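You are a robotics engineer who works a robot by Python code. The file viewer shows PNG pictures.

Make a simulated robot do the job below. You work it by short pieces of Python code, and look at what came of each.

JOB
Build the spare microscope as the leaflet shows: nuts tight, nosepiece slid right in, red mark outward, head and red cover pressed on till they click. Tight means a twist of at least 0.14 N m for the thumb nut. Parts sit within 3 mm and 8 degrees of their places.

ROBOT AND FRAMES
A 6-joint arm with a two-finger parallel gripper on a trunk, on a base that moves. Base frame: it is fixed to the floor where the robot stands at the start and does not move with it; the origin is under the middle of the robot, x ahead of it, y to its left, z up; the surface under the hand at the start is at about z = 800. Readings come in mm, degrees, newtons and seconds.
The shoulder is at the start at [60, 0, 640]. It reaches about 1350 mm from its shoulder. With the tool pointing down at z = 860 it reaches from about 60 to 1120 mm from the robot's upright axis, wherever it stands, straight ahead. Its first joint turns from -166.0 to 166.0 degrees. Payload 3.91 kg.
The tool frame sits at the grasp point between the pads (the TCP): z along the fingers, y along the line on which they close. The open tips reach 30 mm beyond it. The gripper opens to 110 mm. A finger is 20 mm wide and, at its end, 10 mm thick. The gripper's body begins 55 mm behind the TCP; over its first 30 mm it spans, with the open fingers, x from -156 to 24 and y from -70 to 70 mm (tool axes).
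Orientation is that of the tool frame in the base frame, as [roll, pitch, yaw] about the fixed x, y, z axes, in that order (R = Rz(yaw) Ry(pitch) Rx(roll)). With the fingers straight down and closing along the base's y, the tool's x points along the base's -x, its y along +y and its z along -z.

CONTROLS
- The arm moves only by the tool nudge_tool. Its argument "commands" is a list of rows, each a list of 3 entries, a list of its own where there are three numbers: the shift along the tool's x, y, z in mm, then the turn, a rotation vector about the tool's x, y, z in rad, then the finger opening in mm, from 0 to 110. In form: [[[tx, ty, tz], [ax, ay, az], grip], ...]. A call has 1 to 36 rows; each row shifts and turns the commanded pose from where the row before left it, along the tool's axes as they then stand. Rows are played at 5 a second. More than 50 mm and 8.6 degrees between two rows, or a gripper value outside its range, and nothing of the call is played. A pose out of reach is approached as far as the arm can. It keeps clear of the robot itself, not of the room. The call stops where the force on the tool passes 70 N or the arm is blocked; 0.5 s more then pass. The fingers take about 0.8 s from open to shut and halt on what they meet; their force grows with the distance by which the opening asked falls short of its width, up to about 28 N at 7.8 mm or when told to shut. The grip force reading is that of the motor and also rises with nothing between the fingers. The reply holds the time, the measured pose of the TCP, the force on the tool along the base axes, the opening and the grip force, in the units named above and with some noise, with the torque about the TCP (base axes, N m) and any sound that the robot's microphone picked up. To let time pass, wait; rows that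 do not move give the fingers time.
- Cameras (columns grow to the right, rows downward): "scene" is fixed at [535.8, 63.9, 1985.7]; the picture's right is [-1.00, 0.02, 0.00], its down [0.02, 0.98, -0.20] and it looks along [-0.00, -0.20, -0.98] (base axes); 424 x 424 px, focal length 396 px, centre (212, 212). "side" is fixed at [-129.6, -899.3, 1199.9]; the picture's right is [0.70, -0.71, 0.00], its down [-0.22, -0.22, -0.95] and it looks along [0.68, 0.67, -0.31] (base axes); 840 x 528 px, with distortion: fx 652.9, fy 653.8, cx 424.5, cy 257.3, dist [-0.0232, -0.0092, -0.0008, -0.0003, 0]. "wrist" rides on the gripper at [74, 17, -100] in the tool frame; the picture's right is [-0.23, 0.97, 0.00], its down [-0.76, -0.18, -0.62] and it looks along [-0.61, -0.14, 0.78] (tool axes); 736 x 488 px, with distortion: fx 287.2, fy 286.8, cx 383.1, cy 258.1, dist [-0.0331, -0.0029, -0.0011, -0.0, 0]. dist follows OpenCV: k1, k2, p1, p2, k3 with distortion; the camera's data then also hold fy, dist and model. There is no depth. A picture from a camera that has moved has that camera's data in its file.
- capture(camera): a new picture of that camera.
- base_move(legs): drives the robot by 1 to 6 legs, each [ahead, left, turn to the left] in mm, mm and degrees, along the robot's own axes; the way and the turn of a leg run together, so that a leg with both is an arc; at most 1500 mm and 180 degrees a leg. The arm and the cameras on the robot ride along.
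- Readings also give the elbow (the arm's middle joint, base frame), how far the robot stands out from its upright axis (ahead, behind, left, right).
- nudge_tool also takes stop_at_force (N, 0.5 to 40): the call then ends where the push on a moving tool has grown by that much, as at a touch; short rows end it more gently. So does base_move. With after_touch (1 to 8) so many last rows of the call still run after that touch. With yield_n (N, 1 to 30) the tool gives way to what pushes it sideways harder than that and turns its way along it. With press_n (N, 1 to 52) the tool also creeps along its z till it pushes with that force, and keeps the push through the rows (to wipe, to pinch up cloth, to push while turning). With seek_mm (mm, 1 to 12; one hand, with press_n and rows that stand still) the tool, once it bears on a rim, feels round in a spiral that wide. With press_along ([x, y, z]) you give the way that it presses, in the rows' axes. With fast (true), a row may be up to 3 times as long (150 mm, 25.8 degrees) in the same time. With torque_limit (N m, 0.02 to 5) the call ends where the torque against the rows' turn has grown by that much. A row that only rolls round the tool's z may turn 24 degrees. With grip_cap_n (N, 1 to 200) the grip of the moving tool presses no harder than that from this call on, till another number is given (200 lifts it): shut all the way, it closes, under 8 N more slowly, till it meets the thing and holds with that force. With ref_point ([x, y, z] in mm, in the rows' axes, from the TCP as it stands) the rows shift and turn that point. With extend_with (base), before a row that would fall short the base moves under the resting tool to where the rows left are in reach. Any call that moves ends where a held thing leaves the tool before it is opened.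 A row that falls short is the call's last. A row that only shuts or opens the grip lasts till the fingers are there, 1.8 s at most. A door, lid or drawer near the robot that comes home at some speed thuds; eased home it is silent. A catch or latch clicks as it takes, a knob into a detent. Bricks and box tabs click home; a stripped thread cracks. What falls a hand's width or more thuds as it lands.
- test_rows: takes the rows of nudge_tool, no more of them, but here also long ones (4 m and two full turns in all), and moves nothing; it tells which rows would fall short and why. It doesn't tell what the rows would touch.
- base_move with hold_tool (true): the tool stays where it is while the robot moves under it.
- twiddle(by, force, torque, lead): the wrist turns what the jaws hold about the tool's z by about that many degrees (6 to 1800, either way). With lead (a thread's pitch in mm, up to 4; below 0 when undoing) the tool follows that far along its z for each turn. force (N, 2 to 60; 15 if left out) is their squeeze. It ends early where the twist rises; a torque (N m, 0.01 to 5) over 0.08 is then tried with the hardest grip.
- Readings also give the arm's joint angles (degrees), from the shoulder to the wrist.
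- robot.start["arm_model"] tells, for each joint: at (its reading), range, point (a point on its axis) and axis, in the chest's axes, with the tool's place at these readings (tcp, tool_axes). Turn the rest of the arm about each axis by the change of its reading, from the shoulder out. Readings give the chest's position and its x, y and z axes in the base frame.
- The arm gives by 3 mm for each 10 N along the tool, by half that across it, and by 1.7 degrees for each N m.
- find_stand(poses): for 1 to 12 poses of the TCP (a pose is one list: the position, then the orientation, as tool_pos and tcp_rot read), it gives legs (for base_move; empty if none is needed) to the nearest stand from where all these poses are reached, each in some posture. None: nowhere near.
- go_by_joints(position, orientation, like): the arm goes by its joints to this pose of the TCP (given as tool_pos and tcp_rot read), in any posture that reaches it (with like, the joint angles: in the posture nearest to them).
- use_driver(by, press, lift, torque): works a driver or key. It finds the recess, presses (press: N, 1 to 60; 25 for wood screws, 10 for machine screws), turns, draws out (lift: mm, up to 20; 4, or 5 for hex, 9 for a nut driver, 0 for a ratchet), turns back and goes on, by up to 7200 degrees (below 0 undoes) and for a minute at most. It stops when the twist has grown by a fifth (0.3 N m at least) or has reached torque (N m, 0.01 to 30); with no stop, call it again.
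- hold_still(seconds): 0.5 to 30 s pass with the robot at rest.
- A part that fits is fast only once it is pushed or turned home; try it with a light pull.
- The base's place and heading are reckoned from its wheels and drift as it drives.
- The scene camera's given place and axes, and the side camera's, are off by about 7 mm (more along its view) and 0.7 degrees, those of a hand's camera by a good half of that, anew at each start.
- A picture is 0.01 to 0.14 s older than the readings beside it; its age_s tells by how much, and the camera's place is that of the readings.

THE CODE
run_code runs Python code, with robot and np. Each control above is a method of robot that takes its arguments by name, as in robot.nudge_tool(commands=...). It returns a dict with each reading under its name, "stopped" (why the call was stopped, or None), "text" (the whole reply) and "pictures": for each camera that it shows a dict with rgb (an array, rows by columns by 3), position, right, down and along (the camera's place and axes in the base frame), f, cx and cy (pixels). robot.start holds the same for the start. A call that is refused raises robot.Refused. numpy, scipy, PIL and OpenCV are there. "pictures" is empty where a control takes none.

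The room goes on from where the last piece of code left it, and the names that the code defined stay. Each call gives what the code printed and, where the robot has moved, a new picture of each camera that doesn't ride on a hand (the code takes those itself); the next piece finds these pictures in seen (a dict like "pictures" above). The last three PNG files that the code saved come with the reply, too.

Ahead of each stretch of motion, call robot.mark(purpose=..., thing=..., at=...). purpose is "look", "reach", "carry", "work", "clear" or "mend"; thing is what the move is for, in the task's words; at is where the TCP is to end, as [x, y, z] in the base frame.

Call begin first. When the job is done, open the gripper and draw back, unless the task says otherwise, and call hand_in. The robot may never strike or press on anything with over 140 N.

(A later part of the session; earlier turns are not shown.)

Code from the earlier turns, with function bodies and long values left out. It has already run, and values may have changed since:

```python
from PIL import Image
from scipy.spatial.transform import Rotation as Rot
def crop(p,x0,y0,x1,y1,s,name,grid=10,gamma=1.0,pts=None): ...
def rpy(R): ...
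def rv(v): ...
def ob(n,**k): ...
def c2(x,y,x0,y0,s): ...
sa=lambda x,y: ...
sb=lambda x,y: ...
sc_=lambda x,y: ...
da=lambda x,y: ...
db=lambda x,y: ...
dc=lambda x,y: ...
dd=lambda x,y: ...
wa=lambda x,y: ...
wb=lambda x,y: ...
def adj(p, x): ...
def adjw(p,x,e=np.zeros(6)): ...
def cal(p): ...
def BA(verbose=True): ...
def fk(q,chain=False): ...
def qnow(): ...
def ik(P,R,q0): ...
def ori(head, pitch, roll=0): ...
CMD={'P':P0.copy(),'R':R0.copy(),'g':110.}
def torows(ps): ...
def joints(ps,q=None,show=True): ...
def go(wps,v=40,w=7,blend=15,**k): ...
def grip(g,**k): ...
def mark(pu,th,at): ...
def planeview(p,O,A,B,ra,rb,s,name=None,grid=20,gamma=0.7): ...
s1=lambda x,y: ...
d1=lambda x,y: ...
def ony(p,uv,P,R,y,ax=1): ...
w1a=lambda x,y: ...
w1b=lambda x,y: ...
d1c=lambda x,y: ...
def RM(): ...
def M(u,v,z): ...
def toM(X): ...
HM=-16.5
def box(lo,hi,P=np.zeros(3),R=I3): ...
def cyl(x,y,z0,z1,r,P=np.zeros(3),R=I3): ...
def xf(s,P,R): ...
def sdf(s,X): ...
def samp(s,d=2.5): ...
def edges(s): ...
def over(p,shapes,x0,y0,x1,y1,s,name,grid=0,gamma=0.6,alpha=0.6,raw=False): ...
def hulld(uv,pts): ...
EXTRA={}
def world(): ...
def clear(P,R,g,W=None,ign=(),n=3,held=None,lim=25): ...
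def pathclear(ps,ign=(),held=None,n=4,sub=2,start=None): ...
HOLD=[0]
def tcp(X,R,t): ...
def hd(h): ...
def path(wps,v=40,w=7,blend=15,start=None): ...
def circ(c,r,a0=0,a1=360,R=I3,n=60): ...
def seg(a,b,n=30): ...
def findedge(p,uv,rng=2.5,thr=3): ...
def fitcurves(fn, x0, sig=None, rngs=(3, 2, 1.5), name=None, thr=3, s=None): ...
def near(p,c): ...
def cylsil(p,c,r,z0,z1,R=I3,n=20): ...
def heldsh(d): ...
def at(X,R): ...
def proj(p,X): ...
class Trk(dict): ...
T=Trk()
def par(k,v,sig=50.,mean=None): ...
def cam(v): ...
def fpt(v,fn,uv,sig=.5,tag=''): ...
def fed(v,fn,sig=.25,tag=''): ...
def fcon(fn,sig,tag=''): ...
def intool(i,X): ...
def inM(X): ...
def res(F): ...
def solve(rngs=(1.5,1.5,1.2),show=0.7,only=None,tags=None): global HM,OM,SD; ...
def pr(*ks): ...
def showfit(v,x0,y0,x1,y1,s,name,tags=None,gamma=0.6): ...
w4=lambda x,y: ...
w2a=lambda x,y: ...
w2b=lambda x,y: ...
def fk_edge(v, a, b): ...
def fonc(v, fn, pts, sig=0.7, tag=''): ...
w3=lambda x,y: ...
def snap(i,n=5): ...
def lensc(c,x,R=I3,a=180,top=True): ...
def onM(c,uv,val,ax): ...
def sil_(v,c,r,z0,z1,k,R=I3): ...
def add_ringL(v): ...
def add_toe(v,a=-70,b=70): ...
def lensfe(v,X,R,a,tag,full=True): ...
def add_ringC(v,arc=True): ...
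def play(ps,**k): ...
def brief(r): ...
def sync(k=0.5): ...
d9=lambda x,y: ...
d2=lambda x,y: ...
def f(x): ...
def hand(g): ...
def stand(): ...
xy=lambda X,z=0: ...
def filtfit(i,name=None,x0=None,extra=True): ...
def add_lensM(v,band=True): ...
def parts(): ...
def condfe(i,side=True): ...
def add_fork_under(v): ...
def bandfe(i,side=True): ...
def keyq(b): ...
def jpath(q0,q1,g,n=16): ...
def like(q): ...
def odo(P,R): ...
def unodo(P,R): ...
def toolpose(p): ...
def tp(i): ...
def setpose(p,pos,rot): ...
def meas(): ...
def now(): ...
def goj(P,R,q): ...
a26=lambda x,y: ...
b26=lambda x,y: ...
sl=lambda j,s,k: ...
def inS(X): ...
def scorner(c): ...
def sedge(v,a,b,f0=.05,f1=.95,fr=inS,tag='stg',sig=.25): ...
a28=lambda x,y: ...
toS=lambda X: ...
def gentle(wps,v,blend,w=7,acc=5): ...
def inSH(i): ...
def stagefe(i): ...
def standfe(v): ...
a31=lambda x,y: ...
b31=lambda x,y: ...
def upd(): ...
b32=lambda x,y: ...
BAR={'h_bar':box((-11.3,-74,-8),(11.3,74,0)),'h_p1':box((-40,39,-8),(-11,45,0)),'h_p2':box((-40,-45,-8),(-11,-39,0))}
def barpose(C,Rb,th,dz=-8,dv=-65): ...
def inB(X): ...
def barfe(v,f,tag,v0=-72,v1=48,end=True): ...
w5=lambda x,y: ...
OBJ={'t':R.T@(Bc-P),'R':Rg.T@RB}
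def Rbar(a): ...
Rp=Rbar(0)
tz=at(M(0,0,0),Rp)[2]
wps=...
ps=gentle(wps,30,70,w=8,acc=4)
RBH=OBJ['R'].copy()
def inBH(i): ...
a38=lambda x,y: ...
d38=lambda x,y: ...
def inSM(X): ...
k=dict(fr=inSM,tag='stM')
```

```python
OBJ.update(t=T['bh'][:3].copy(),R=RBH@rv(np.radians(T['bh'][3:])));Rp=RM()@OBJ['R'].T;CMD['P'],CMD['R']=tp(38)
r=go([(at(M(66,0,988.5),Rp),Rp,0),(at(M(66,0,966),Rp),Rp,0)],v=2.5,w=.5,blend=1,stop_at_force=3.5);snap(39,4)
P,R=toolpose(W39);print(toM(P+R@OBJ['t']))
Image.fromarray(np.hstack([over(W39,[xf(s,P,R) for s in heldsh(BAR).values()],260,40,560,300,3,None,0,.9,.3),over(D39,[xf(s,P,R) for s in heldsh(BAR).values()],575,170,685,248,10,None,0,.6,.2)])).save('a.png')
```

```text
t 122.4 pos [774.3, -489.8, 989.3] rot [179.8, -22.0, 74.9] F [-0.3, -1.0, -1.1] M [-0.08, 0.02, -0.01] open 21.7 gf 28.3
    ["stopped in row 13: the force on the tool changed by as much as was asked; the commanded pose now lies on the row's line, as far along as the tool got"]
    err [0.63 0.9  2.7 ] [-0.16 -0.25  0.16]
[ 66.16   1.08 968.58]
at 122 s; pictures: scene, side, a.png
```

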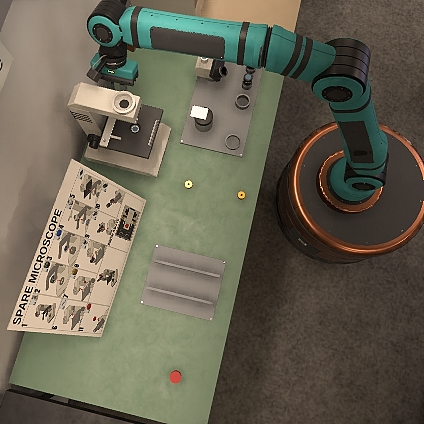

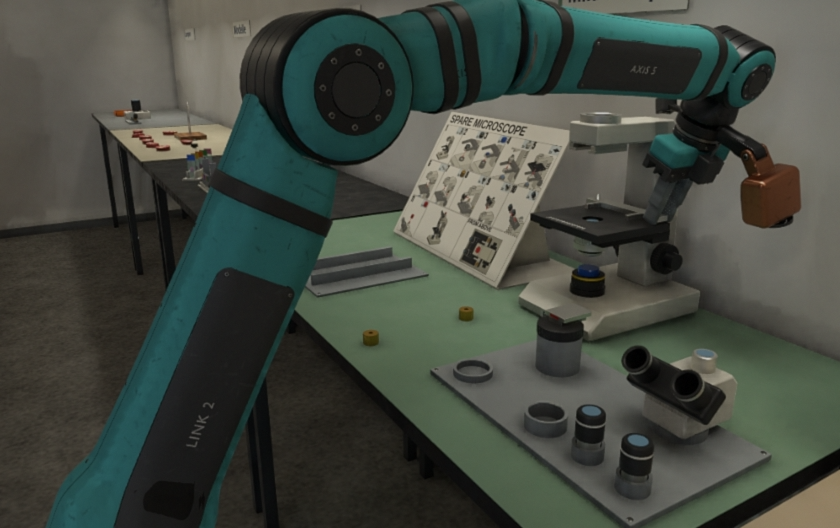

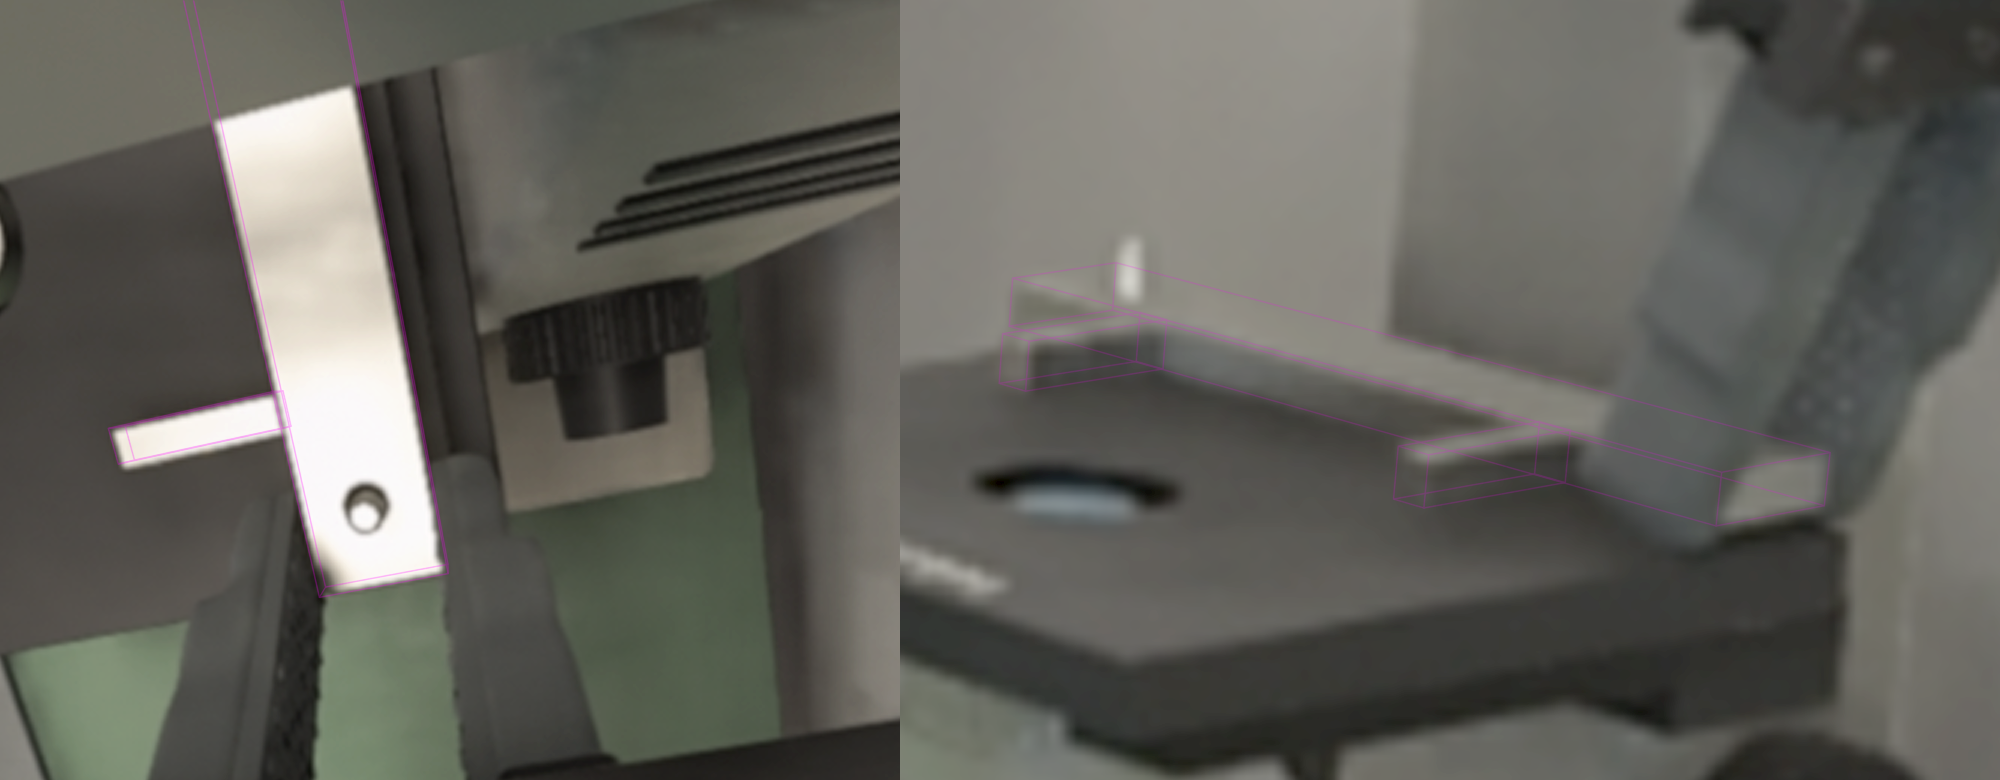

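```python
import inspect
snap(40)
crop(W40,0,0,736,488,1.6,'a.png',0,0.7)
crop(D40,0,0,840,528,1.6,'b.png',0,0.8)
crop(S40,100,60,320,330,4,'c.png',0,0.8)
print(toM(T['nutA']),toM(T['nutB']),toM(CMD['P']),qnow())
print({k:(v[0],v[1].round(0),v[3].round(0)) for k,v in hand(30).items()})
```

```text
[-170.61   80.53  816.83] [-336.57   72.03  816.84] [ 66.22 -75.68 991.1 ] [13.2 22.2 71.4 22.2 85.6 90.1]
{'tip+': ('b', array([ 0., 20., 16.]), array([10.,  5., 14.])), 'fin+': ('b', array([  0.,  22., -22.]), array([10.,  7., 24.])), 'car+': ('b', array([  0.,  22., -52.]), array([12.,  8.,  8.])), 'tip-': ('b', array([  0., -20.,  16.]), array([10.,  5., 14.])), 'fin-': ('b', array([  0., -22., -22.]), array([10.,  7., 24.])), 'car-': ('b', array([  0., -22., -52.]), array([12.,  8.,  8.])), 'rail': ('b', array([  0.,   0., -66.]), array([24., 55., 11.])), 'body': ('b', array([  0.,   0., -92.]), array([26., 55., 16.])), 'blk': ('b', array([-33.,   0., -76.]), array([13., 14., 14.])), 'flange': ('c', array([   0.,    0., -135.]), array([40., 40., 30.])), 'wrist': ('c', array([   0.,    0., -205.]), array([56., 56., 45.])), 'copper': ('b', array([-127.,   12.,  -89.]), array([19., 33., 31.])), 'clens': ('c', array([-139.,   21.,  -61.]), array([25., 25.,  2.])), 'bracket': ('b', array([ -70.,    0., -123.]), array([40., 14., 11.])), 'cam': ('b', array([  82.,   18., -112.]), array([12., 12., 12.])), 'stalk': ('b', array([  50.,   14., -113.]), array([20., 10.,  7.]))}
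at 122 s; pictures: a.png, b.png, c.png
```

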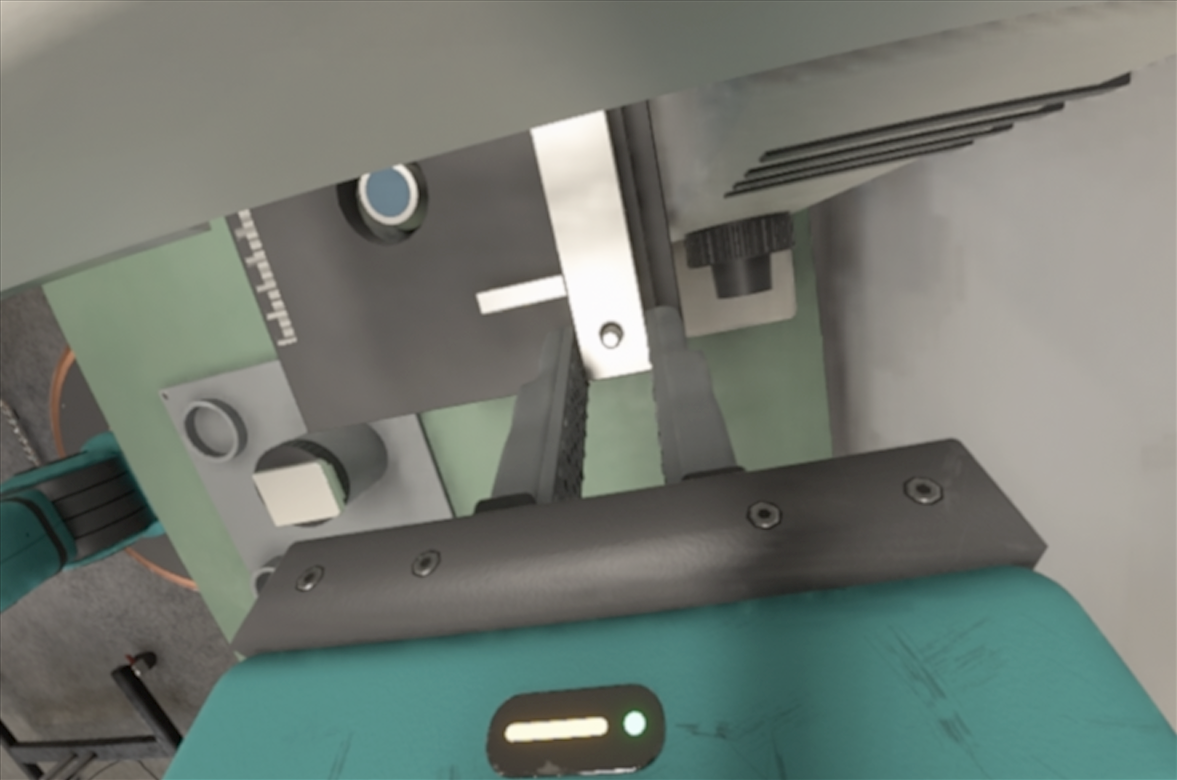

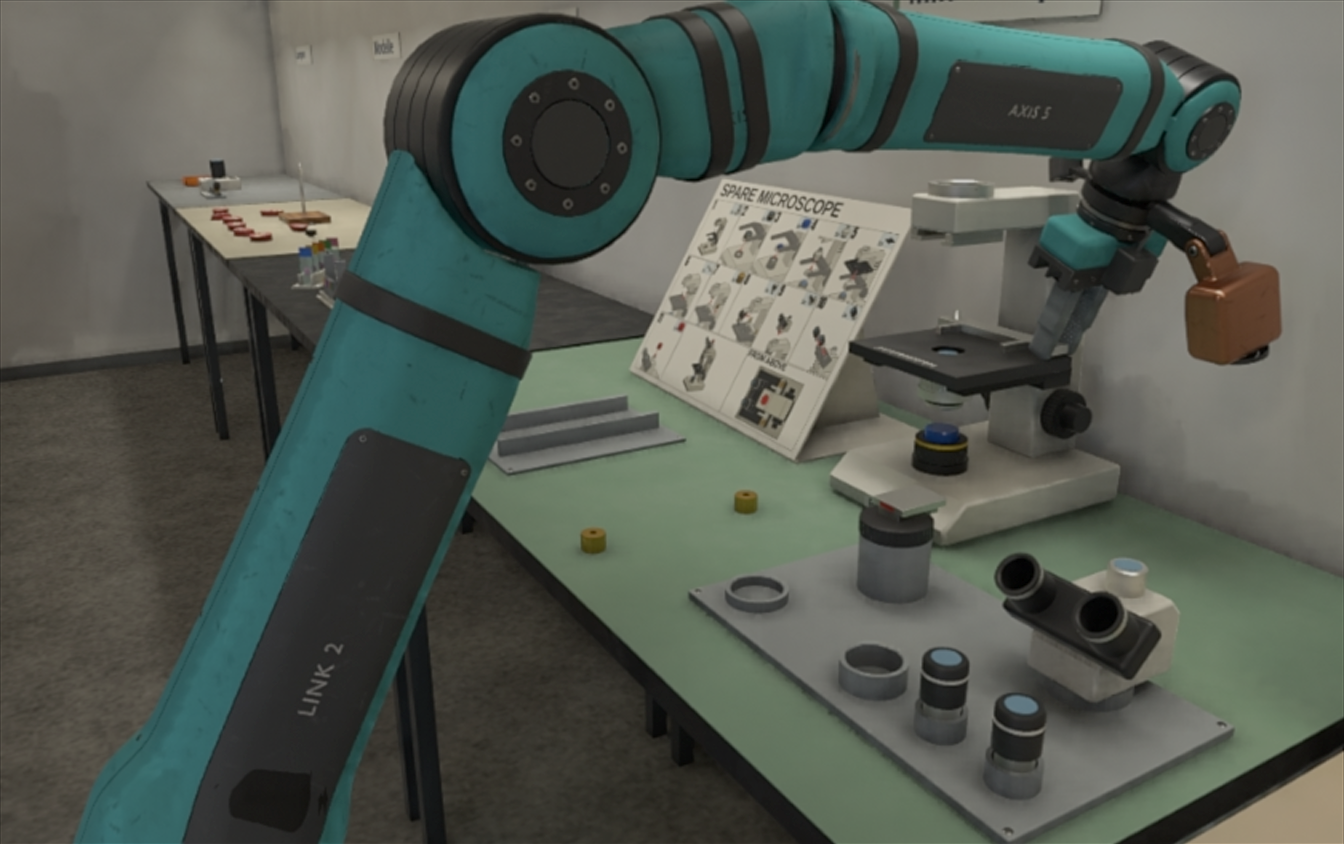

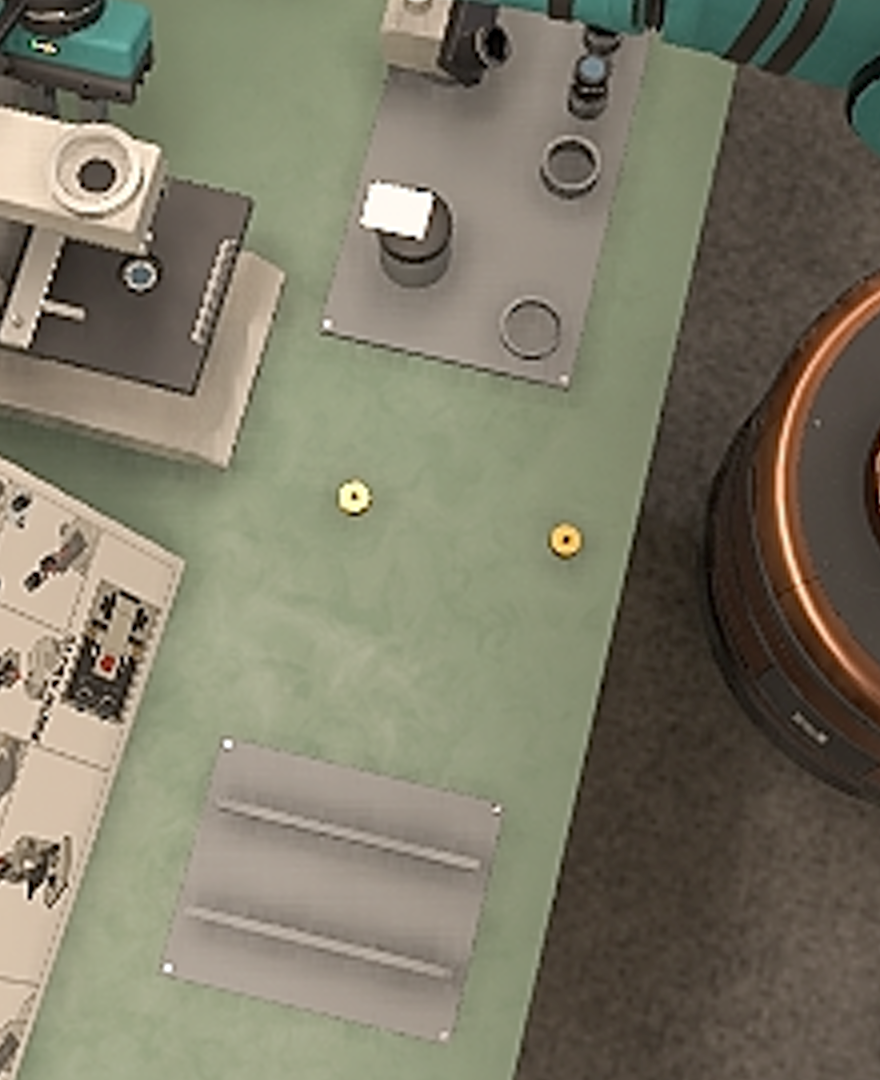

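```python
for k,s in BAR.items(): EXTRA['M'+k]=xf(s,M(66,0,964.6),RM())
print({k:(toM(EXTRA['M'+k][1]).round(1),EXTRA['M'+k][3]) for k in BAR})
def nutpose(C,h,p,d=3,dz=3):
    # C: nut bottom centre; h heading in M frame
    R=ori(HM+h,p,0);X=np.array(C,float)+hd(HM+h)*d+[0,0,dz];return tcp(X,R,(10,0,30)),R
Wd=world()
for sv in (60,-60):
    for p in (20,25,30,35,40,45):
        row=[]
        for h in (range(30,-101,-10) if sv>0 else range(150,-31,-10)):
            P,R=nutpose(M(66,sv,964.6),h,p);c=clear(P,R,32,Wd,[('tip+','Mh_bar'),('tip-','Mh_bar'),('tip+','stageM'),('tip-','stageM'),'Mh_p1','Mh_p2'],1,lim=12)
            row.append(f"{h}:{c[0][0]:.0f}{'' if c[0][0]>5 else c[0][1][:3]+'/'+c[0][2][:5]}" if c else f"{h}:ok")
        print(sv,p,' '.join(row))
```

```text
{'h_bar': (array([ 66. ,   0. , 960.6]), array([11.3, 74. ,  4. ])), 'h_p1': (array([ 40.5,  42. , 960.6]), array([14.5,  3. ,  4. ])), 'h_p2': (array([ 40.5, -42. , 960.6]), array([14.5,  3. ,  4. ]))}
60 20 30:-13bra/arm 20:-5bra/arm 10:0bra/arm 0:10 -10:ok -20:ok -30:ok -40:5 -50:-2rai/leafl -60:-2bod/leafl -70:-2bod/leafl -80:-2bod/leafl -90:-2bod/leafl -100:-2bod/leafl
60 25 30:-14bra/arm 20:-10bra/arm 10:-2fla/railL 0:6 -10:9 -20:ok -30:ok -40:8 -50:-2rai/leafl -60:-2bod/leafl -70:-2bod/leafl -80:-2bod/leafl -90:-2bod/leafl -100:-2bod/leafl
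60 30 30:-14bra/arm 20:-13bra/arm 10:-5bod/railL 0:-4bod/railL -10:-1bod/railL -20:10 -30:ok -40:10 -50:-1rai/leafl -60:-2bod/leafl -70:-2bod/leafl -80:-2bod/leafl -90:-2fla/leafl -100:-2bod/leafl
60 35 30:-14fla/arm 20:-14fla/arm 10:-10fla/arm 0:-6bod/arm -10:-5bod/railL -20:4bod/railL -30:ok -40:ok -50:2rai/leafl -60:-2bod/leafl -70:-2bod/leafl -80:-2cam/leafl -90:-2bod/leafl -100:-2bod/leafl
60 40 30:-14fla/arm 20:-14fla/arm 10:-14fla/arm 0:-13bod/arm -10:-10bod/arm -20:1bod/railL -30:12 -40:ok -50:5 -60:-2bod/leafl -70:-2bod/leafl -80:-2bod/leafl -90:-2bod/leafl -100:-2fla/leafl
60 45 30:-14fla/arm 20:-14fla/arm 10:-14fla/arm 0:-14bod/arm -10:-12bod/arm -20:-3bod/arm -30:6 -40:ok -50:8 -60:-1bod/leafl -70:-2bod/leafl -80:-2cam/leafl -90:-2fla/leafl -100:-2bod/leafl
-60 20 150:-52wri/wall 140:-52wri/wall 130:-52wri/wall 120:-49wri/wall 110:-12wri/wall 100:ok 90:ok 80:ok 70:ok 60:ok 50:ok 40:ok 30:ok 20:11 10:10 0:9 -10:0bra/arm -20:-5bra/arm -30:-13bra/arm
-60 25 150:-52wri/wall 140:-52wri/wall 130:-52wri/wall 120:-44wri/wall 110:-9wri/wall 100:ok 90:ok 80:ok 70:ok 60:ok 50:ok 40:ok 30:ok 20:ok 10:9 0:6 -10:-2fla/railR -20:-10bra/arm -30:-14bra/arm
-60 30 150:-52wri/wall 140:-52wri/wall 130:-52wri/wall 120:-39wri/wall 110:-5wri/wall 100:ok 90:ok 80:ok 70:ok 60:ok 50:ok 40:ok 30:ok 20:10 10:-1bod/railR 0:-4bod/railR -10:-5bod/railR -20:-13bra/arm -30:-14bra/arm
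-60 35 150:-52wri/wall 140:-52wri/wall 130:-52wri/wall 120:-32wri/wall 110:-0wri/wall 100:ok 90:ok 80:ok 70:ok 60:ok 50:ok 40:ok 30:ok 20:4bod/railR 10:-5bod/railR 0:-6bod/arm -10:-10fla/arm -20:-14fla/arm -30:-14fla/arm
-60 40 150:-52wri/wall 140:-52wri/wall 130:-52wri/wall 120:-25wri/wall 110:5wri/wall 100:11 90:ok 80:ok 70:ok 60:ok 50:ok 40:ok 30:12 20:1bod/railR 10:-10bod/arm 0:-13bod/arm -10:-14fla/arm -20:-14fla/arm -30:-14fla/arm
-60 45 150:-52wri/wall 140:-52wri/wall 130:-42wri/wall 120:-17wri/wall 110:7 100:10 90:ok 80:ok 70:ok 60:ok 50:ok 40:ok 30:6 20:-3bod/arm 10:-12bod/arm 0:-14bod/arm -10:-14fla/arm -20:-14fla/arm -30:-14fla/arm
at 122 s; pictures: none, as the robot has not moved
```

```python
St=stand()
for k,s in St.items(): print(k,s[0],toM(s[1]).round(0),s[3].round(0),np.degrees(Rot.from_matrix(RM().T@s[2]).as_rotvec()).round(0))
sel={k:v for k,v in St.items() if k.startswith('leaf') or k in('arm','wall','col','column')}
over(cam('D40'),sel,370,60,760,360,4,'a.png',0,0.8,0.6,True)
over(cam('S40'),sel,30,60,230,310,4.5,'b.png',0,0.8,0.6,True)
```

```text
base b [ 57.   0. 821.] [103.  85.  20.] [0. 0. 0.]
toe b [-58.   0. 816.] [12. 85. 16.] [0. 0. 0.]
ringL c [  0.   0. 845.] [26. 26.  5.] [0. 0. 0.]
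ringC c [  0.   0. 916.] [26. 26.  5.] [0. 0. 0.]
link b [ 52.   0. 916.] [32. 10.  4.] [0. 0. 0.]
forkL b [  4.  58. 940.] [48. 12.  4.] [0. 0. 0.]
forkR b [  4. -58. 940.] [48. 12.  4.] [0. 0. 0.]
cross b [ 70.   0. 936.] [18. 70.  9.] [0. 0. 0.]
column b [112.   0. 958.] [ 24.  29. 114.] [0. 0. 0.]
arm b [  52.    0. 1085.] [84. 29. 14.] [0. 0. 0.]
ringH c [   0.    0. 1105.] [28. 28.  6.] [0. 0. 0.]
studL c [ 66.  60. 962.] [ 2.  2. 17.] [0. 0. 0.]
studR c [ 66. -60. 962.] [ 2.  2. 17.] [0. 0. 0.]
knob c [110.  -0. 885.] [22. 22. 45.] [90. -0.  0.]
knob2 c [110.  -0. 885.] [12. 12. 66.] [90. -0.  0.]
wall b [ 248.  150. 1100.] [ 52. 750. 400.] [0. 0. 0.]
leaflet b [ 14. 371. 937.] [  2. 212. 152.] [-0. 29.  1.]
railL b [  -2.   20. 1066.] [28.  6.  6.] [0. 0. 0.]
railR b [  -3.  -20. 1066.] [28.  6.  6.] [0. 0. 0.]
at 122 s; pictures: a.png, b.png
```

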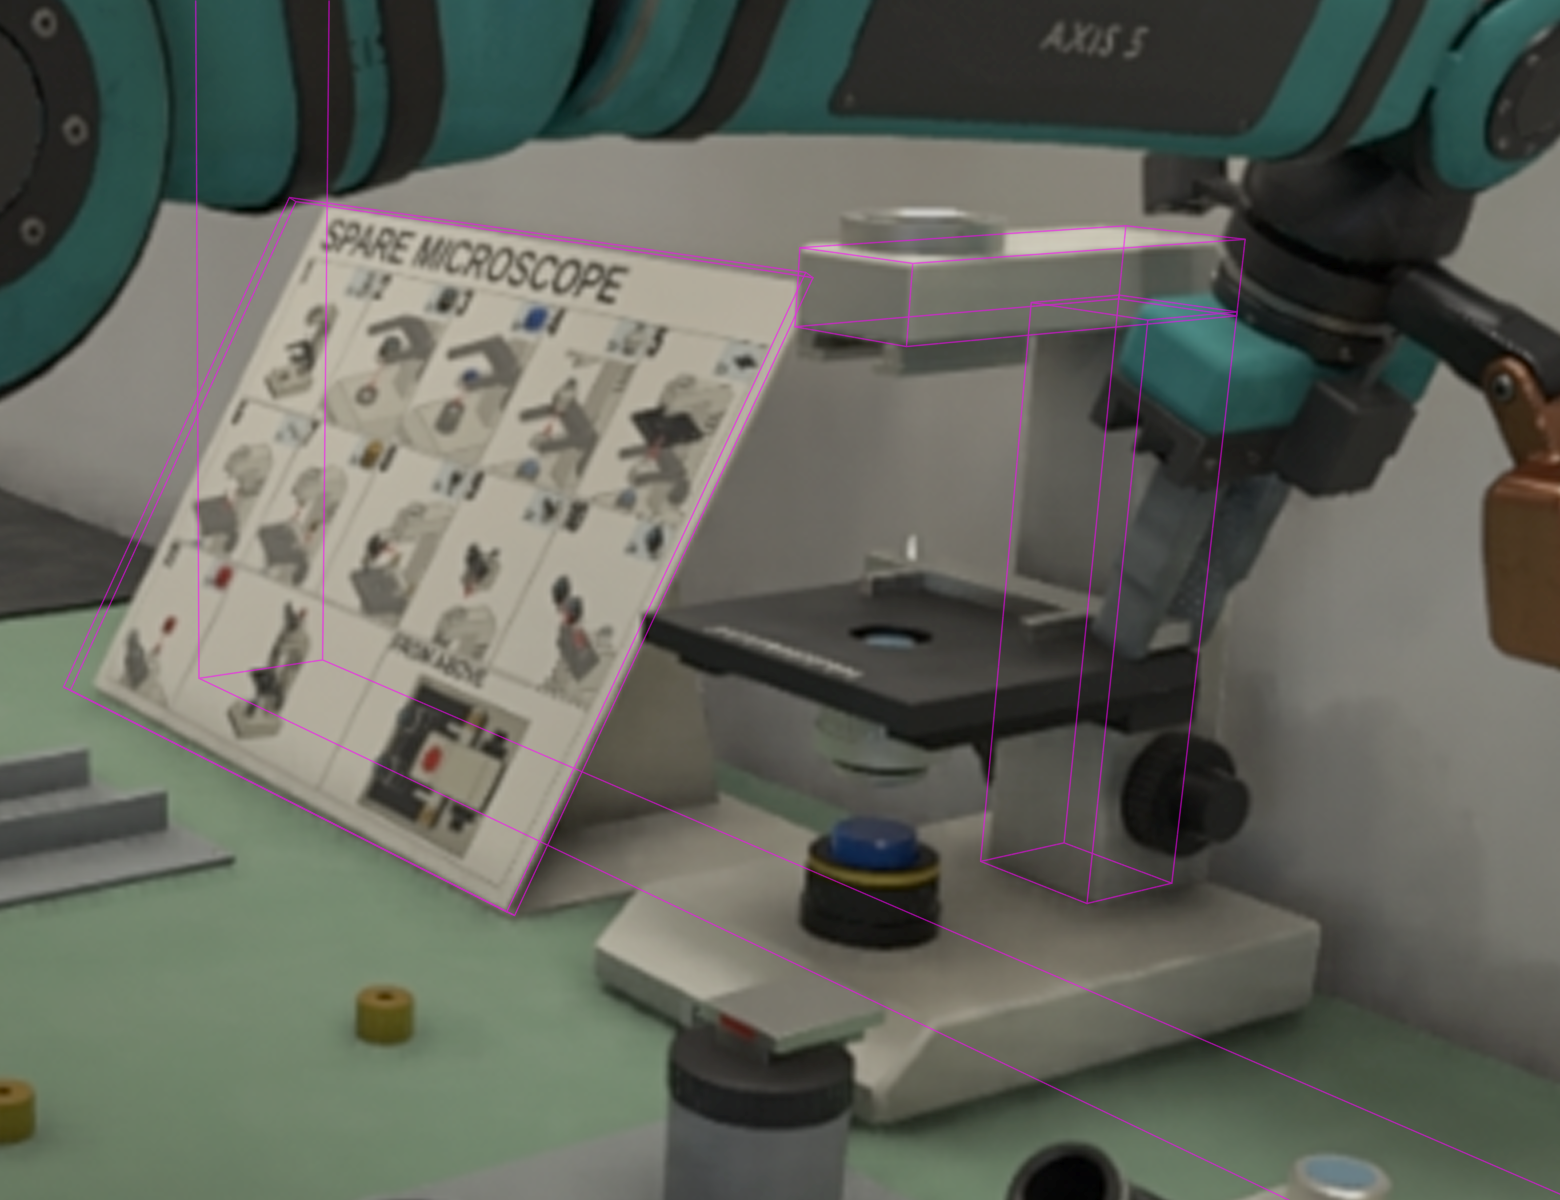

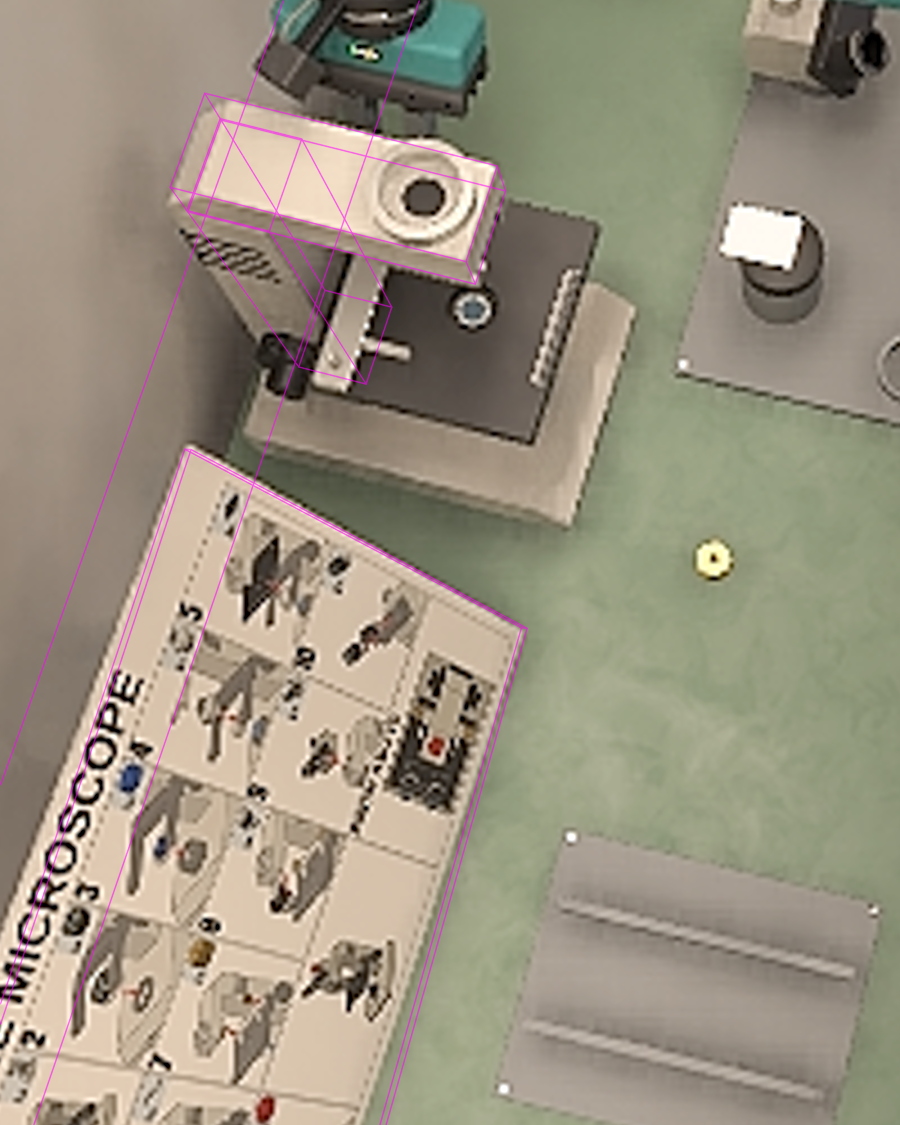

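```python
NA=np.array([*T['nutA'][:2],800.8])
for h in (40,50,60,70):
    for p in (40,43,46):
        P,R=nutpose(NA,h,p,2,3);q,e=ik(P,R,np.array([10,20,30,70,30,-60.]));print(h,p,clear(P,R,40,None,['nutA'],4,lim=20),q.round(0),round(e,1))
for h in (105,90,60,30):
    for p in (25,40):
        P,R=nutpose(M(66,-60,964.6),h,p,2,3);q,e=ik(P,R,np.array([10,20,70,70,60,-30.]));print(h,p,q.round(0),round(e,1))
print([ (j['range']) for j in robot.start['arm_model']['joints']] if 'joints' in robot.start['arm_model'] else robot.start['arm_model'])
```

```text
40 40 [(2.8, 'tip+', 'table'), (2.8, 'tip-', 'table')] [ -4.  -5. 129.  65.  17. -78.] 0.0
40 43 [(2.8, 'tip+', 'table'), (2.8, 'tip-', 'table')] [ -4.  -4. 128.  53.  19. -65.] 0.0
40 46 [(2.8, 'tip+', 'table'), (2.8, 'tip-', 'table')] [ -4.  -4. 126.  42.  20. -55.] 0.0
50 40 [(2.8, 'tip+', 'table'), (2.8, 'tip-', 'table')] [ -0.  -3. 128.  68.  27. -89.] 0.0
50 43 [(2.8, 'tip+', 'table'), (2.8, 'tip-', 'table')] [ -1.  -3. 126.  60.  28. -81.] 0.0
50 46 [(2.8, 'tip+', 'table'), (2.8, 'tip-', 'table')] [ -2.  -3. 125.  52.  28. -73.] 0.0
60 40 [(2.8, 'tip+', 'table'), (2.8, 'tip-', 'table'), (14.4, 'cam', 'cupB'), (18.3, 'cam', 'tray')] [  2.  -2. 126.  67.  37. -96.] 0.0
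60 43 [(2.8, 'tip+', 'table'), (2.8, 'tip-', 'table')] [  2.  -2. 125.  61.  37. -90.] 0.0
60 46 [(2.8, 'tip+', 'table'), (2.8, 'tip-', 'table')] [  1.  -1. 123.  55.  37. -84.] 0.0
70 40 [(2.8, 'tip+', 'table'), (2.8, 'tip-', 'table'), (15.5, 'cam', 'cupB'), (17.8, 'cam', 'tray')] [   4.    1.  123.   65.   46. -102.] 0.0
70 43 [(2.8, 'tip+', 'table'), (2.8, 'tip-', 'table')] [  3.   1. 122.  60.  46. -97.] 0.0
70 46 [(2.8, 'tip+', 'table'), (2.8, 'tip-', 'table')] [  3.   1. 121.  55.  45. -93.] 0.0
105 25 [  21.   29.   72.   61.  103. -109.] 0.0
105 40 [  18.   27.   69.   48.   99. -107.] 0.0
90 25 [  21.   23.   81.   65.   89. -105.] 0.0
90 40 [ 19.  22.  77.  50.  86. -99.] 0.0
60 25 [ 20.  13.  95.  71.  59. -97.] 0.0
60 40 [ 18.  14.  89.  51.  60. -82.] 0.0
30 25 [ 14.   6. 104.  75.  26. -85.] 0.0
30 40 [ 12.   8.  97.  37.  34. -50.] 0.0
{'at': [59.96, 7.74, 0.0, 68.22, 0.03, 103.94, -59.96], 'range': [[-164.0, 164.0], [-84.0, 118.0], [0.0, 0.0], [2.0, 147.0], [-164.0, 164.0], [-115.0, 115.0], [-172.0, 172.0]], 'point': [[-1.1, 1.1, -149.3], [-1.5, 1.5, 0.7], [10.1, -18.9, 177.0], [60.1, -106.0, 582.2], [139.3, -243.1, 670.1], [319.8, -555.4, 761.5], [320.1, -555.6, 691.5]], 'axis': [[0.0023, -0.0023, -1.0], [0.8657, 0.5006, 0.0008], [0.0, 0.0, 0.0], [0.8657, 0.5006, 0.0008], [0.4851, -0.8393, 0.2457], [0.8656, 0.5007, 0.0013], [0.0036, -0.0037, -1.0]], 'slides': [False, False, False, False, False, False, False], 'tcp': [320.6, -556.1, 556.5], 'tool_axes': [[-1.0, 0.0, -0.0036], [0.0, 1.0, -0.0037], [0.0036, -0.0037, -1.0]]}
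at 122 s; pictures: none, as the robot has not moved
```

```python
Pn,Rn=nutpose(NA,55,42,2,3)
P0,R0=CMD['P'].copy(),CMD['R'].copy()
def slerp(Ra,Rb,a): return Ra@rv(a*Rot.from_matrix(Ra.T@Rb).as_rotvec())
Ppre=Pn-Rn[:,2]*30+[0,0,4]
wps=[(P0-R0[:,2]*45,R0,34),(M(-60,-150,1045),slerp(R0,Rn,0.12),38),(M(-200,-90,1010),slerp(R0,Rn,0.55),42),(Ppre-Rn[:,2]*30+[0,0,40],Rn,44),(Ppre,Rn,44)]
st=(P0,R0,34)
ps=path(wps,40,8,25,st)
HOLD[0]=0
print(pathclear(ps,ign=['Mh_bar','stageM'],n=8,start=st));joints(ps)
print(joints(ps,show=False).round(0))
```

```text
[(14.5, 'tip+', 'studR', 0), (14.5, 'tip-', 'studR', 0), (16.5, 'tip-', 'Mh_p2', 0), (20.6, 'tip+', 'nutA', 24), (20.6, 'tip-', 'nutA', 24), (21.2, 'cam', 'arm', 0), (23.2, 'tip+', 'cross', 0), (23.4, 'tip-', 'forkR', 0)]
n 25 end [  2.  -5. 126.  60.  35. -85.] min [  2. -12.  68.  19.  35. -85.] max [ 18.  22. 126.  60.  90.  91.] step [ 1.  4.  5.  4.  3. 11.]
[[ 14.  22.  69.  22.  88.  91.]
 [ 15.  22.  68.  22.  90.  90.]
 [ 16.  18.  73.  21.  88.  84.]
 [ 17.  14.  78.  21.  86.  78.]
 [ 18.  10.  83.  20.  85.  72.]
 [ 18.   7.  87.  20.  82.  65.]
 [ 17.   4.  90.  19.  79.  58.]
 [ 17.   2.  93.  19.  76.  51.]
 [ 16.  -1.  97.  19.  72.  44.]
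 [ 15.  -3. 100.  19.  69.  37.]
 [ 15.  -5. 103.  20.  66.  29.]
 [ 14.  -8. 106.  21.  63.  22.]
 [ 13. -10. 109.  22.  61.  14.]
 [ 13. -12. 111.  24.  58.   6.]
 [ 11. -12. 113.  26.  54.  -3.]
 [ 10. -12. 115.  28.  51. -11.]
 [  9. -12. 117.  31.  48. -20.]
 [  8. -12. 118.  34.  46. -30.]
 [  7. -12. 119.  38.  44. -40.]
 [  6. -11. 121.  42.  42. -51.]
 [  5. -11. 122.  47.  41. -62.]
 [  4. -10. 123.  51.  40. -73.]
 [  3.  -8. 124.  55.  38. -80.]
 [  3.  -6. 125.  58.  36. -83.]
 [  2.  -5. 126.  60.  35. -85.]]
at 122 s; pictures: none, as the robot has not moved
```

```python
mark('clear','clip bar',wps[0][0])
r=grip(34)
snap(41)
c=cam('W41')
a=over(c,{k:EXTRA['M'+k] for k in BAR},280,50,450,260,5,None,0,0.8,0.5,True)
b=crop(W40,280,50,450,260,5,None,0,0.8)
Image.fromarray(np.hstack([b,a])).save('a.png')
Image.fromarray(np.vstack([crop(D40,570,180,690,240,10,None,0,0.7),crop(D41,570,180,690,240,10,None,0,0.7)])).save('b.png')
```

```text
t 122.9 pos [772.2, -489.2, 988.8] rot [179.9, -22.0, 74.9] F [-0.6, -0.7, 0.4] M [0.01, 0.02, 0.03] open 33.5 gf 0.1
    ['mean force: [0.0, -0.33, 0.24]']
    err [-1.46  1.51 -1.9 ] [-0.14 -0.16  0.19]
at 123 s; pictures: scene, side, a.png, b.png
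```

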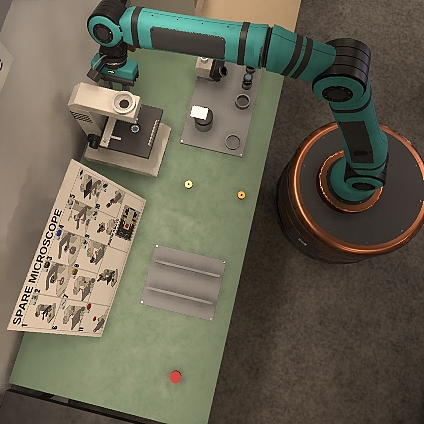

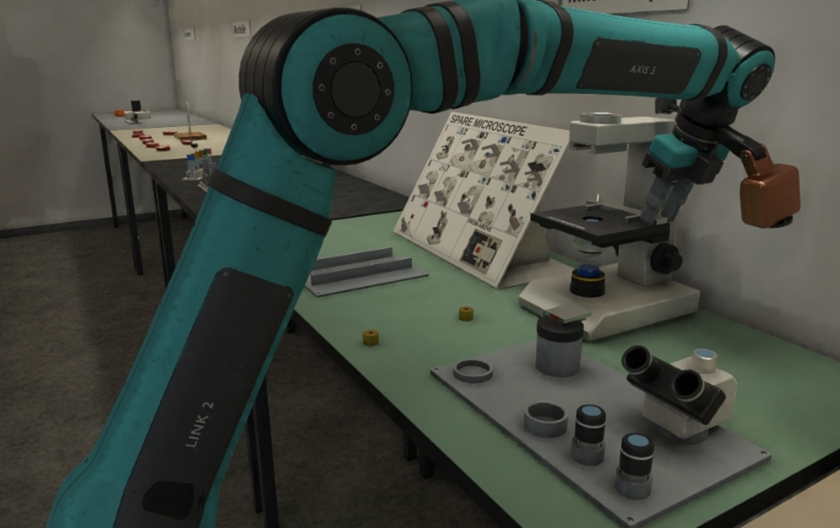

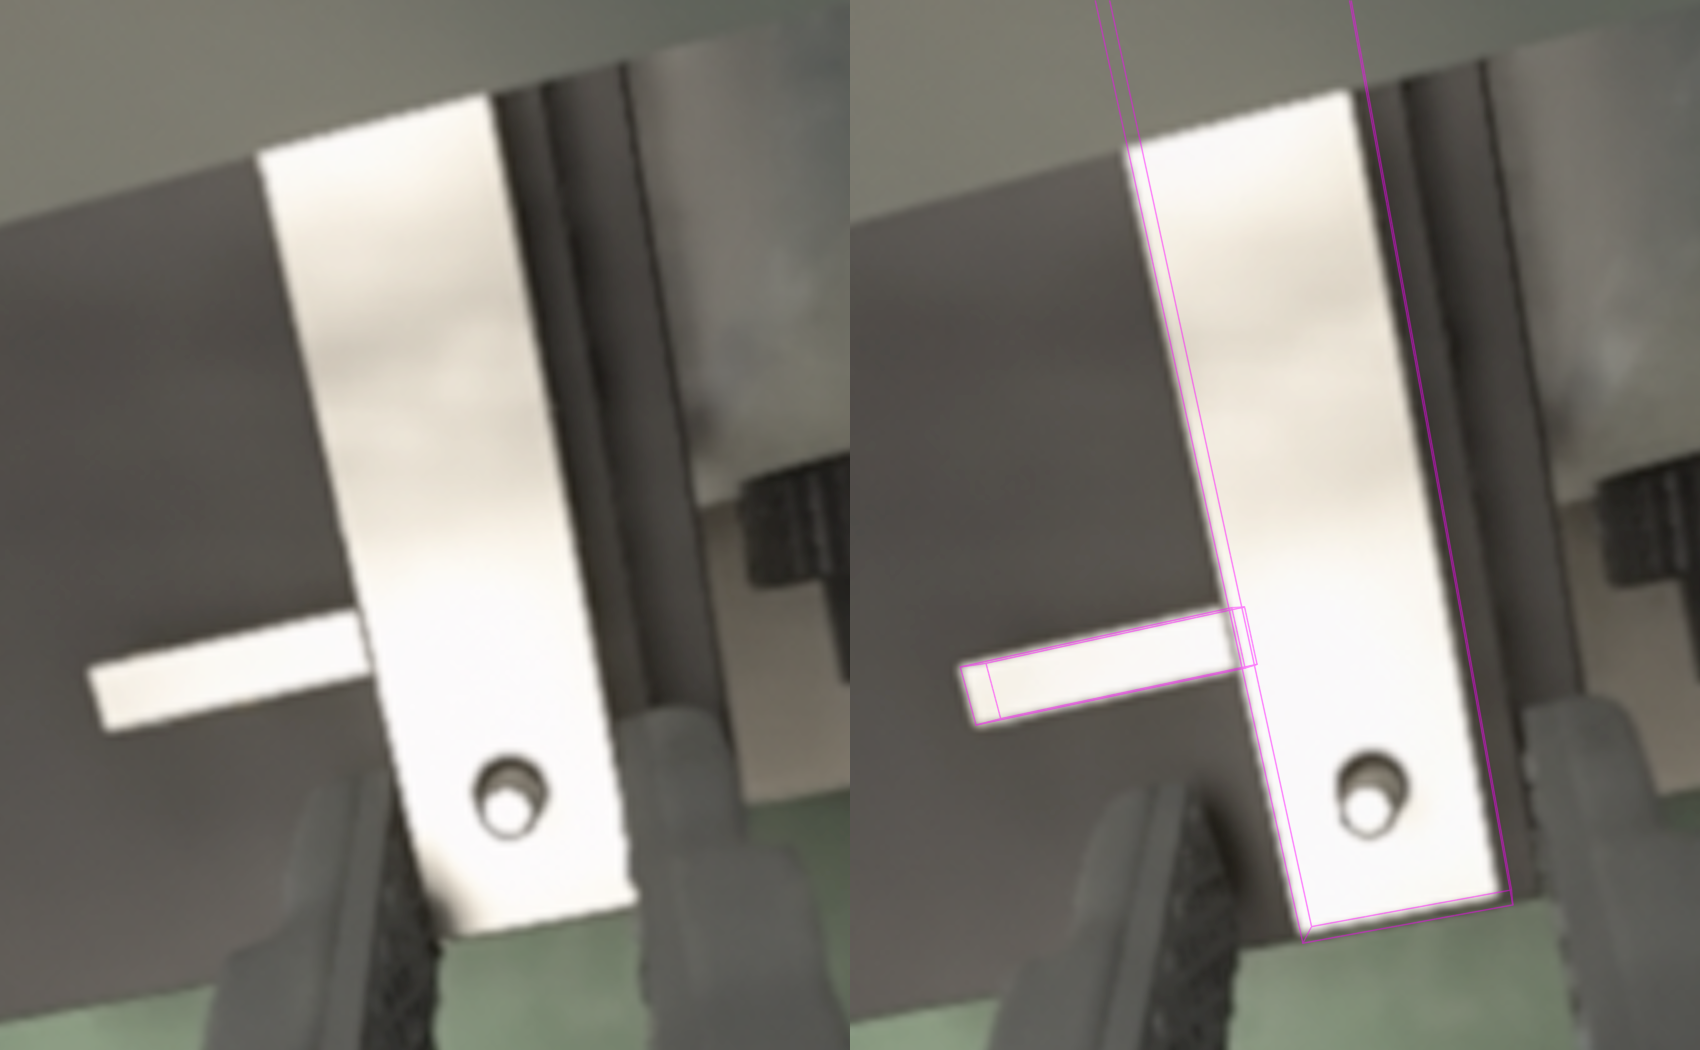

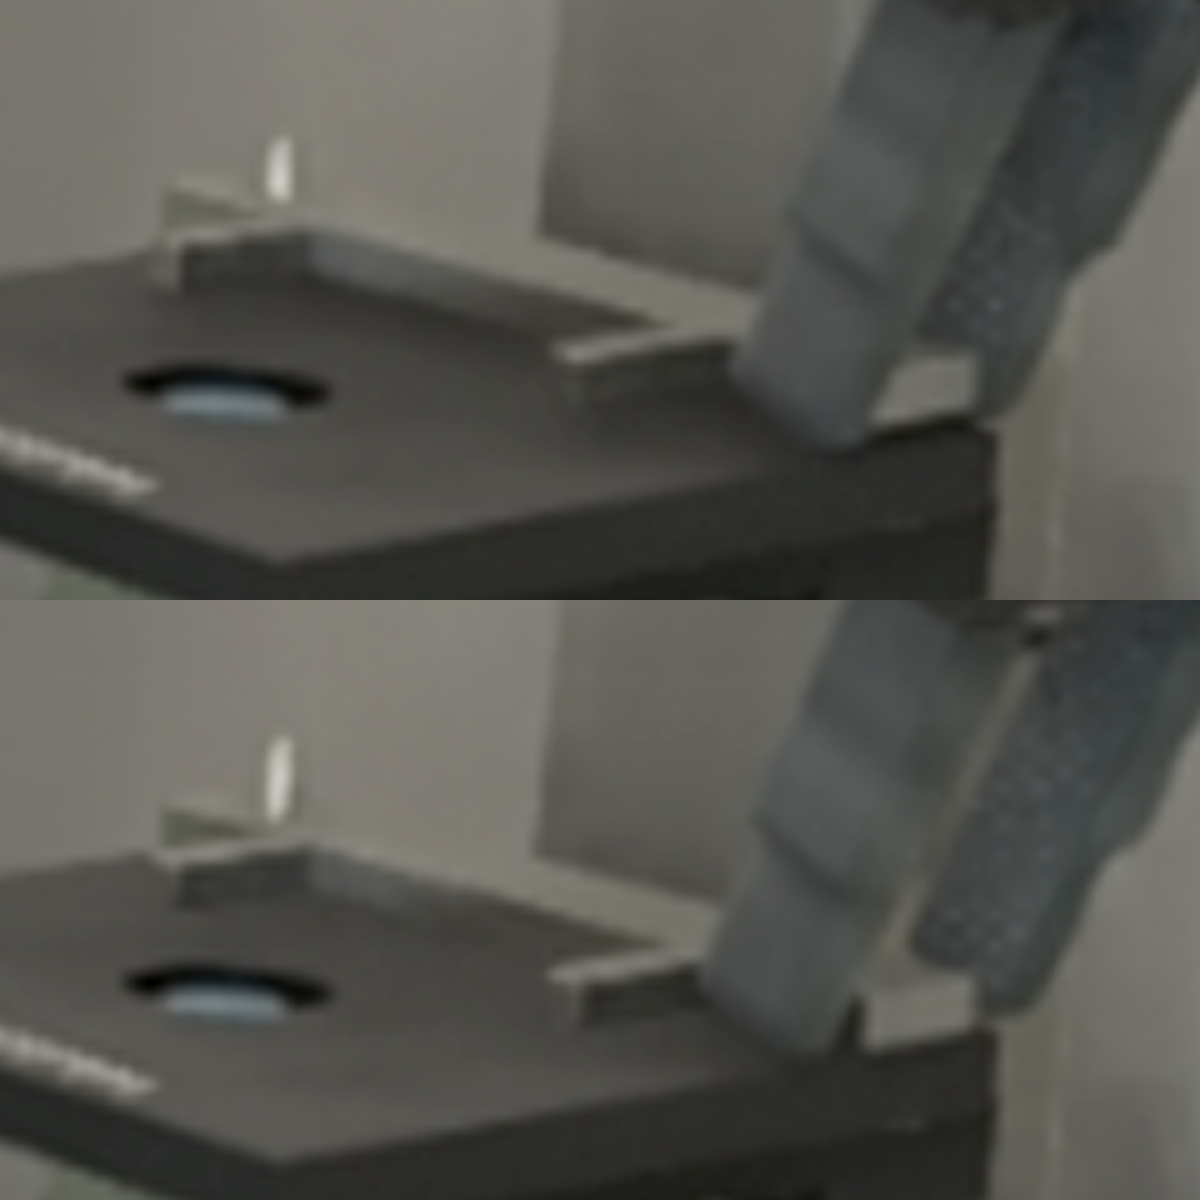

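```python
mark('reach','thumb nut',Pn)
r=play(ps)
snap(42)
crop(W42,0,0,736,488,1.6,'a.png',0,0.7)
c=cam('W42');uv=proj(c,NA+[0,0,8])[0].astype(int)
over(c,[cyl(NA[0],NA[1],800.8,816.8,11.5)],uv[0]-70,uv[1]-50,uv[0]+70,uv[1]+50,10,'b.png',10,0.7,0.5,True)
crop(D42,570,170,690,250,10,'c.png',0,0.7)
```

```text
t 129.0 pos [558.8, -297.4, 853.4] rot [179.9, 47.8, -140.7] F [-0.5, -1.1, -0.2] M [0.01, 0.04, -0.02] open 43.7 gf 0.0
    err [-1.74  1.16 -1.58] [-0.07  0.2   0.19]
at 129 s; pictures: scene, side, a.png, b.png, c.png
```

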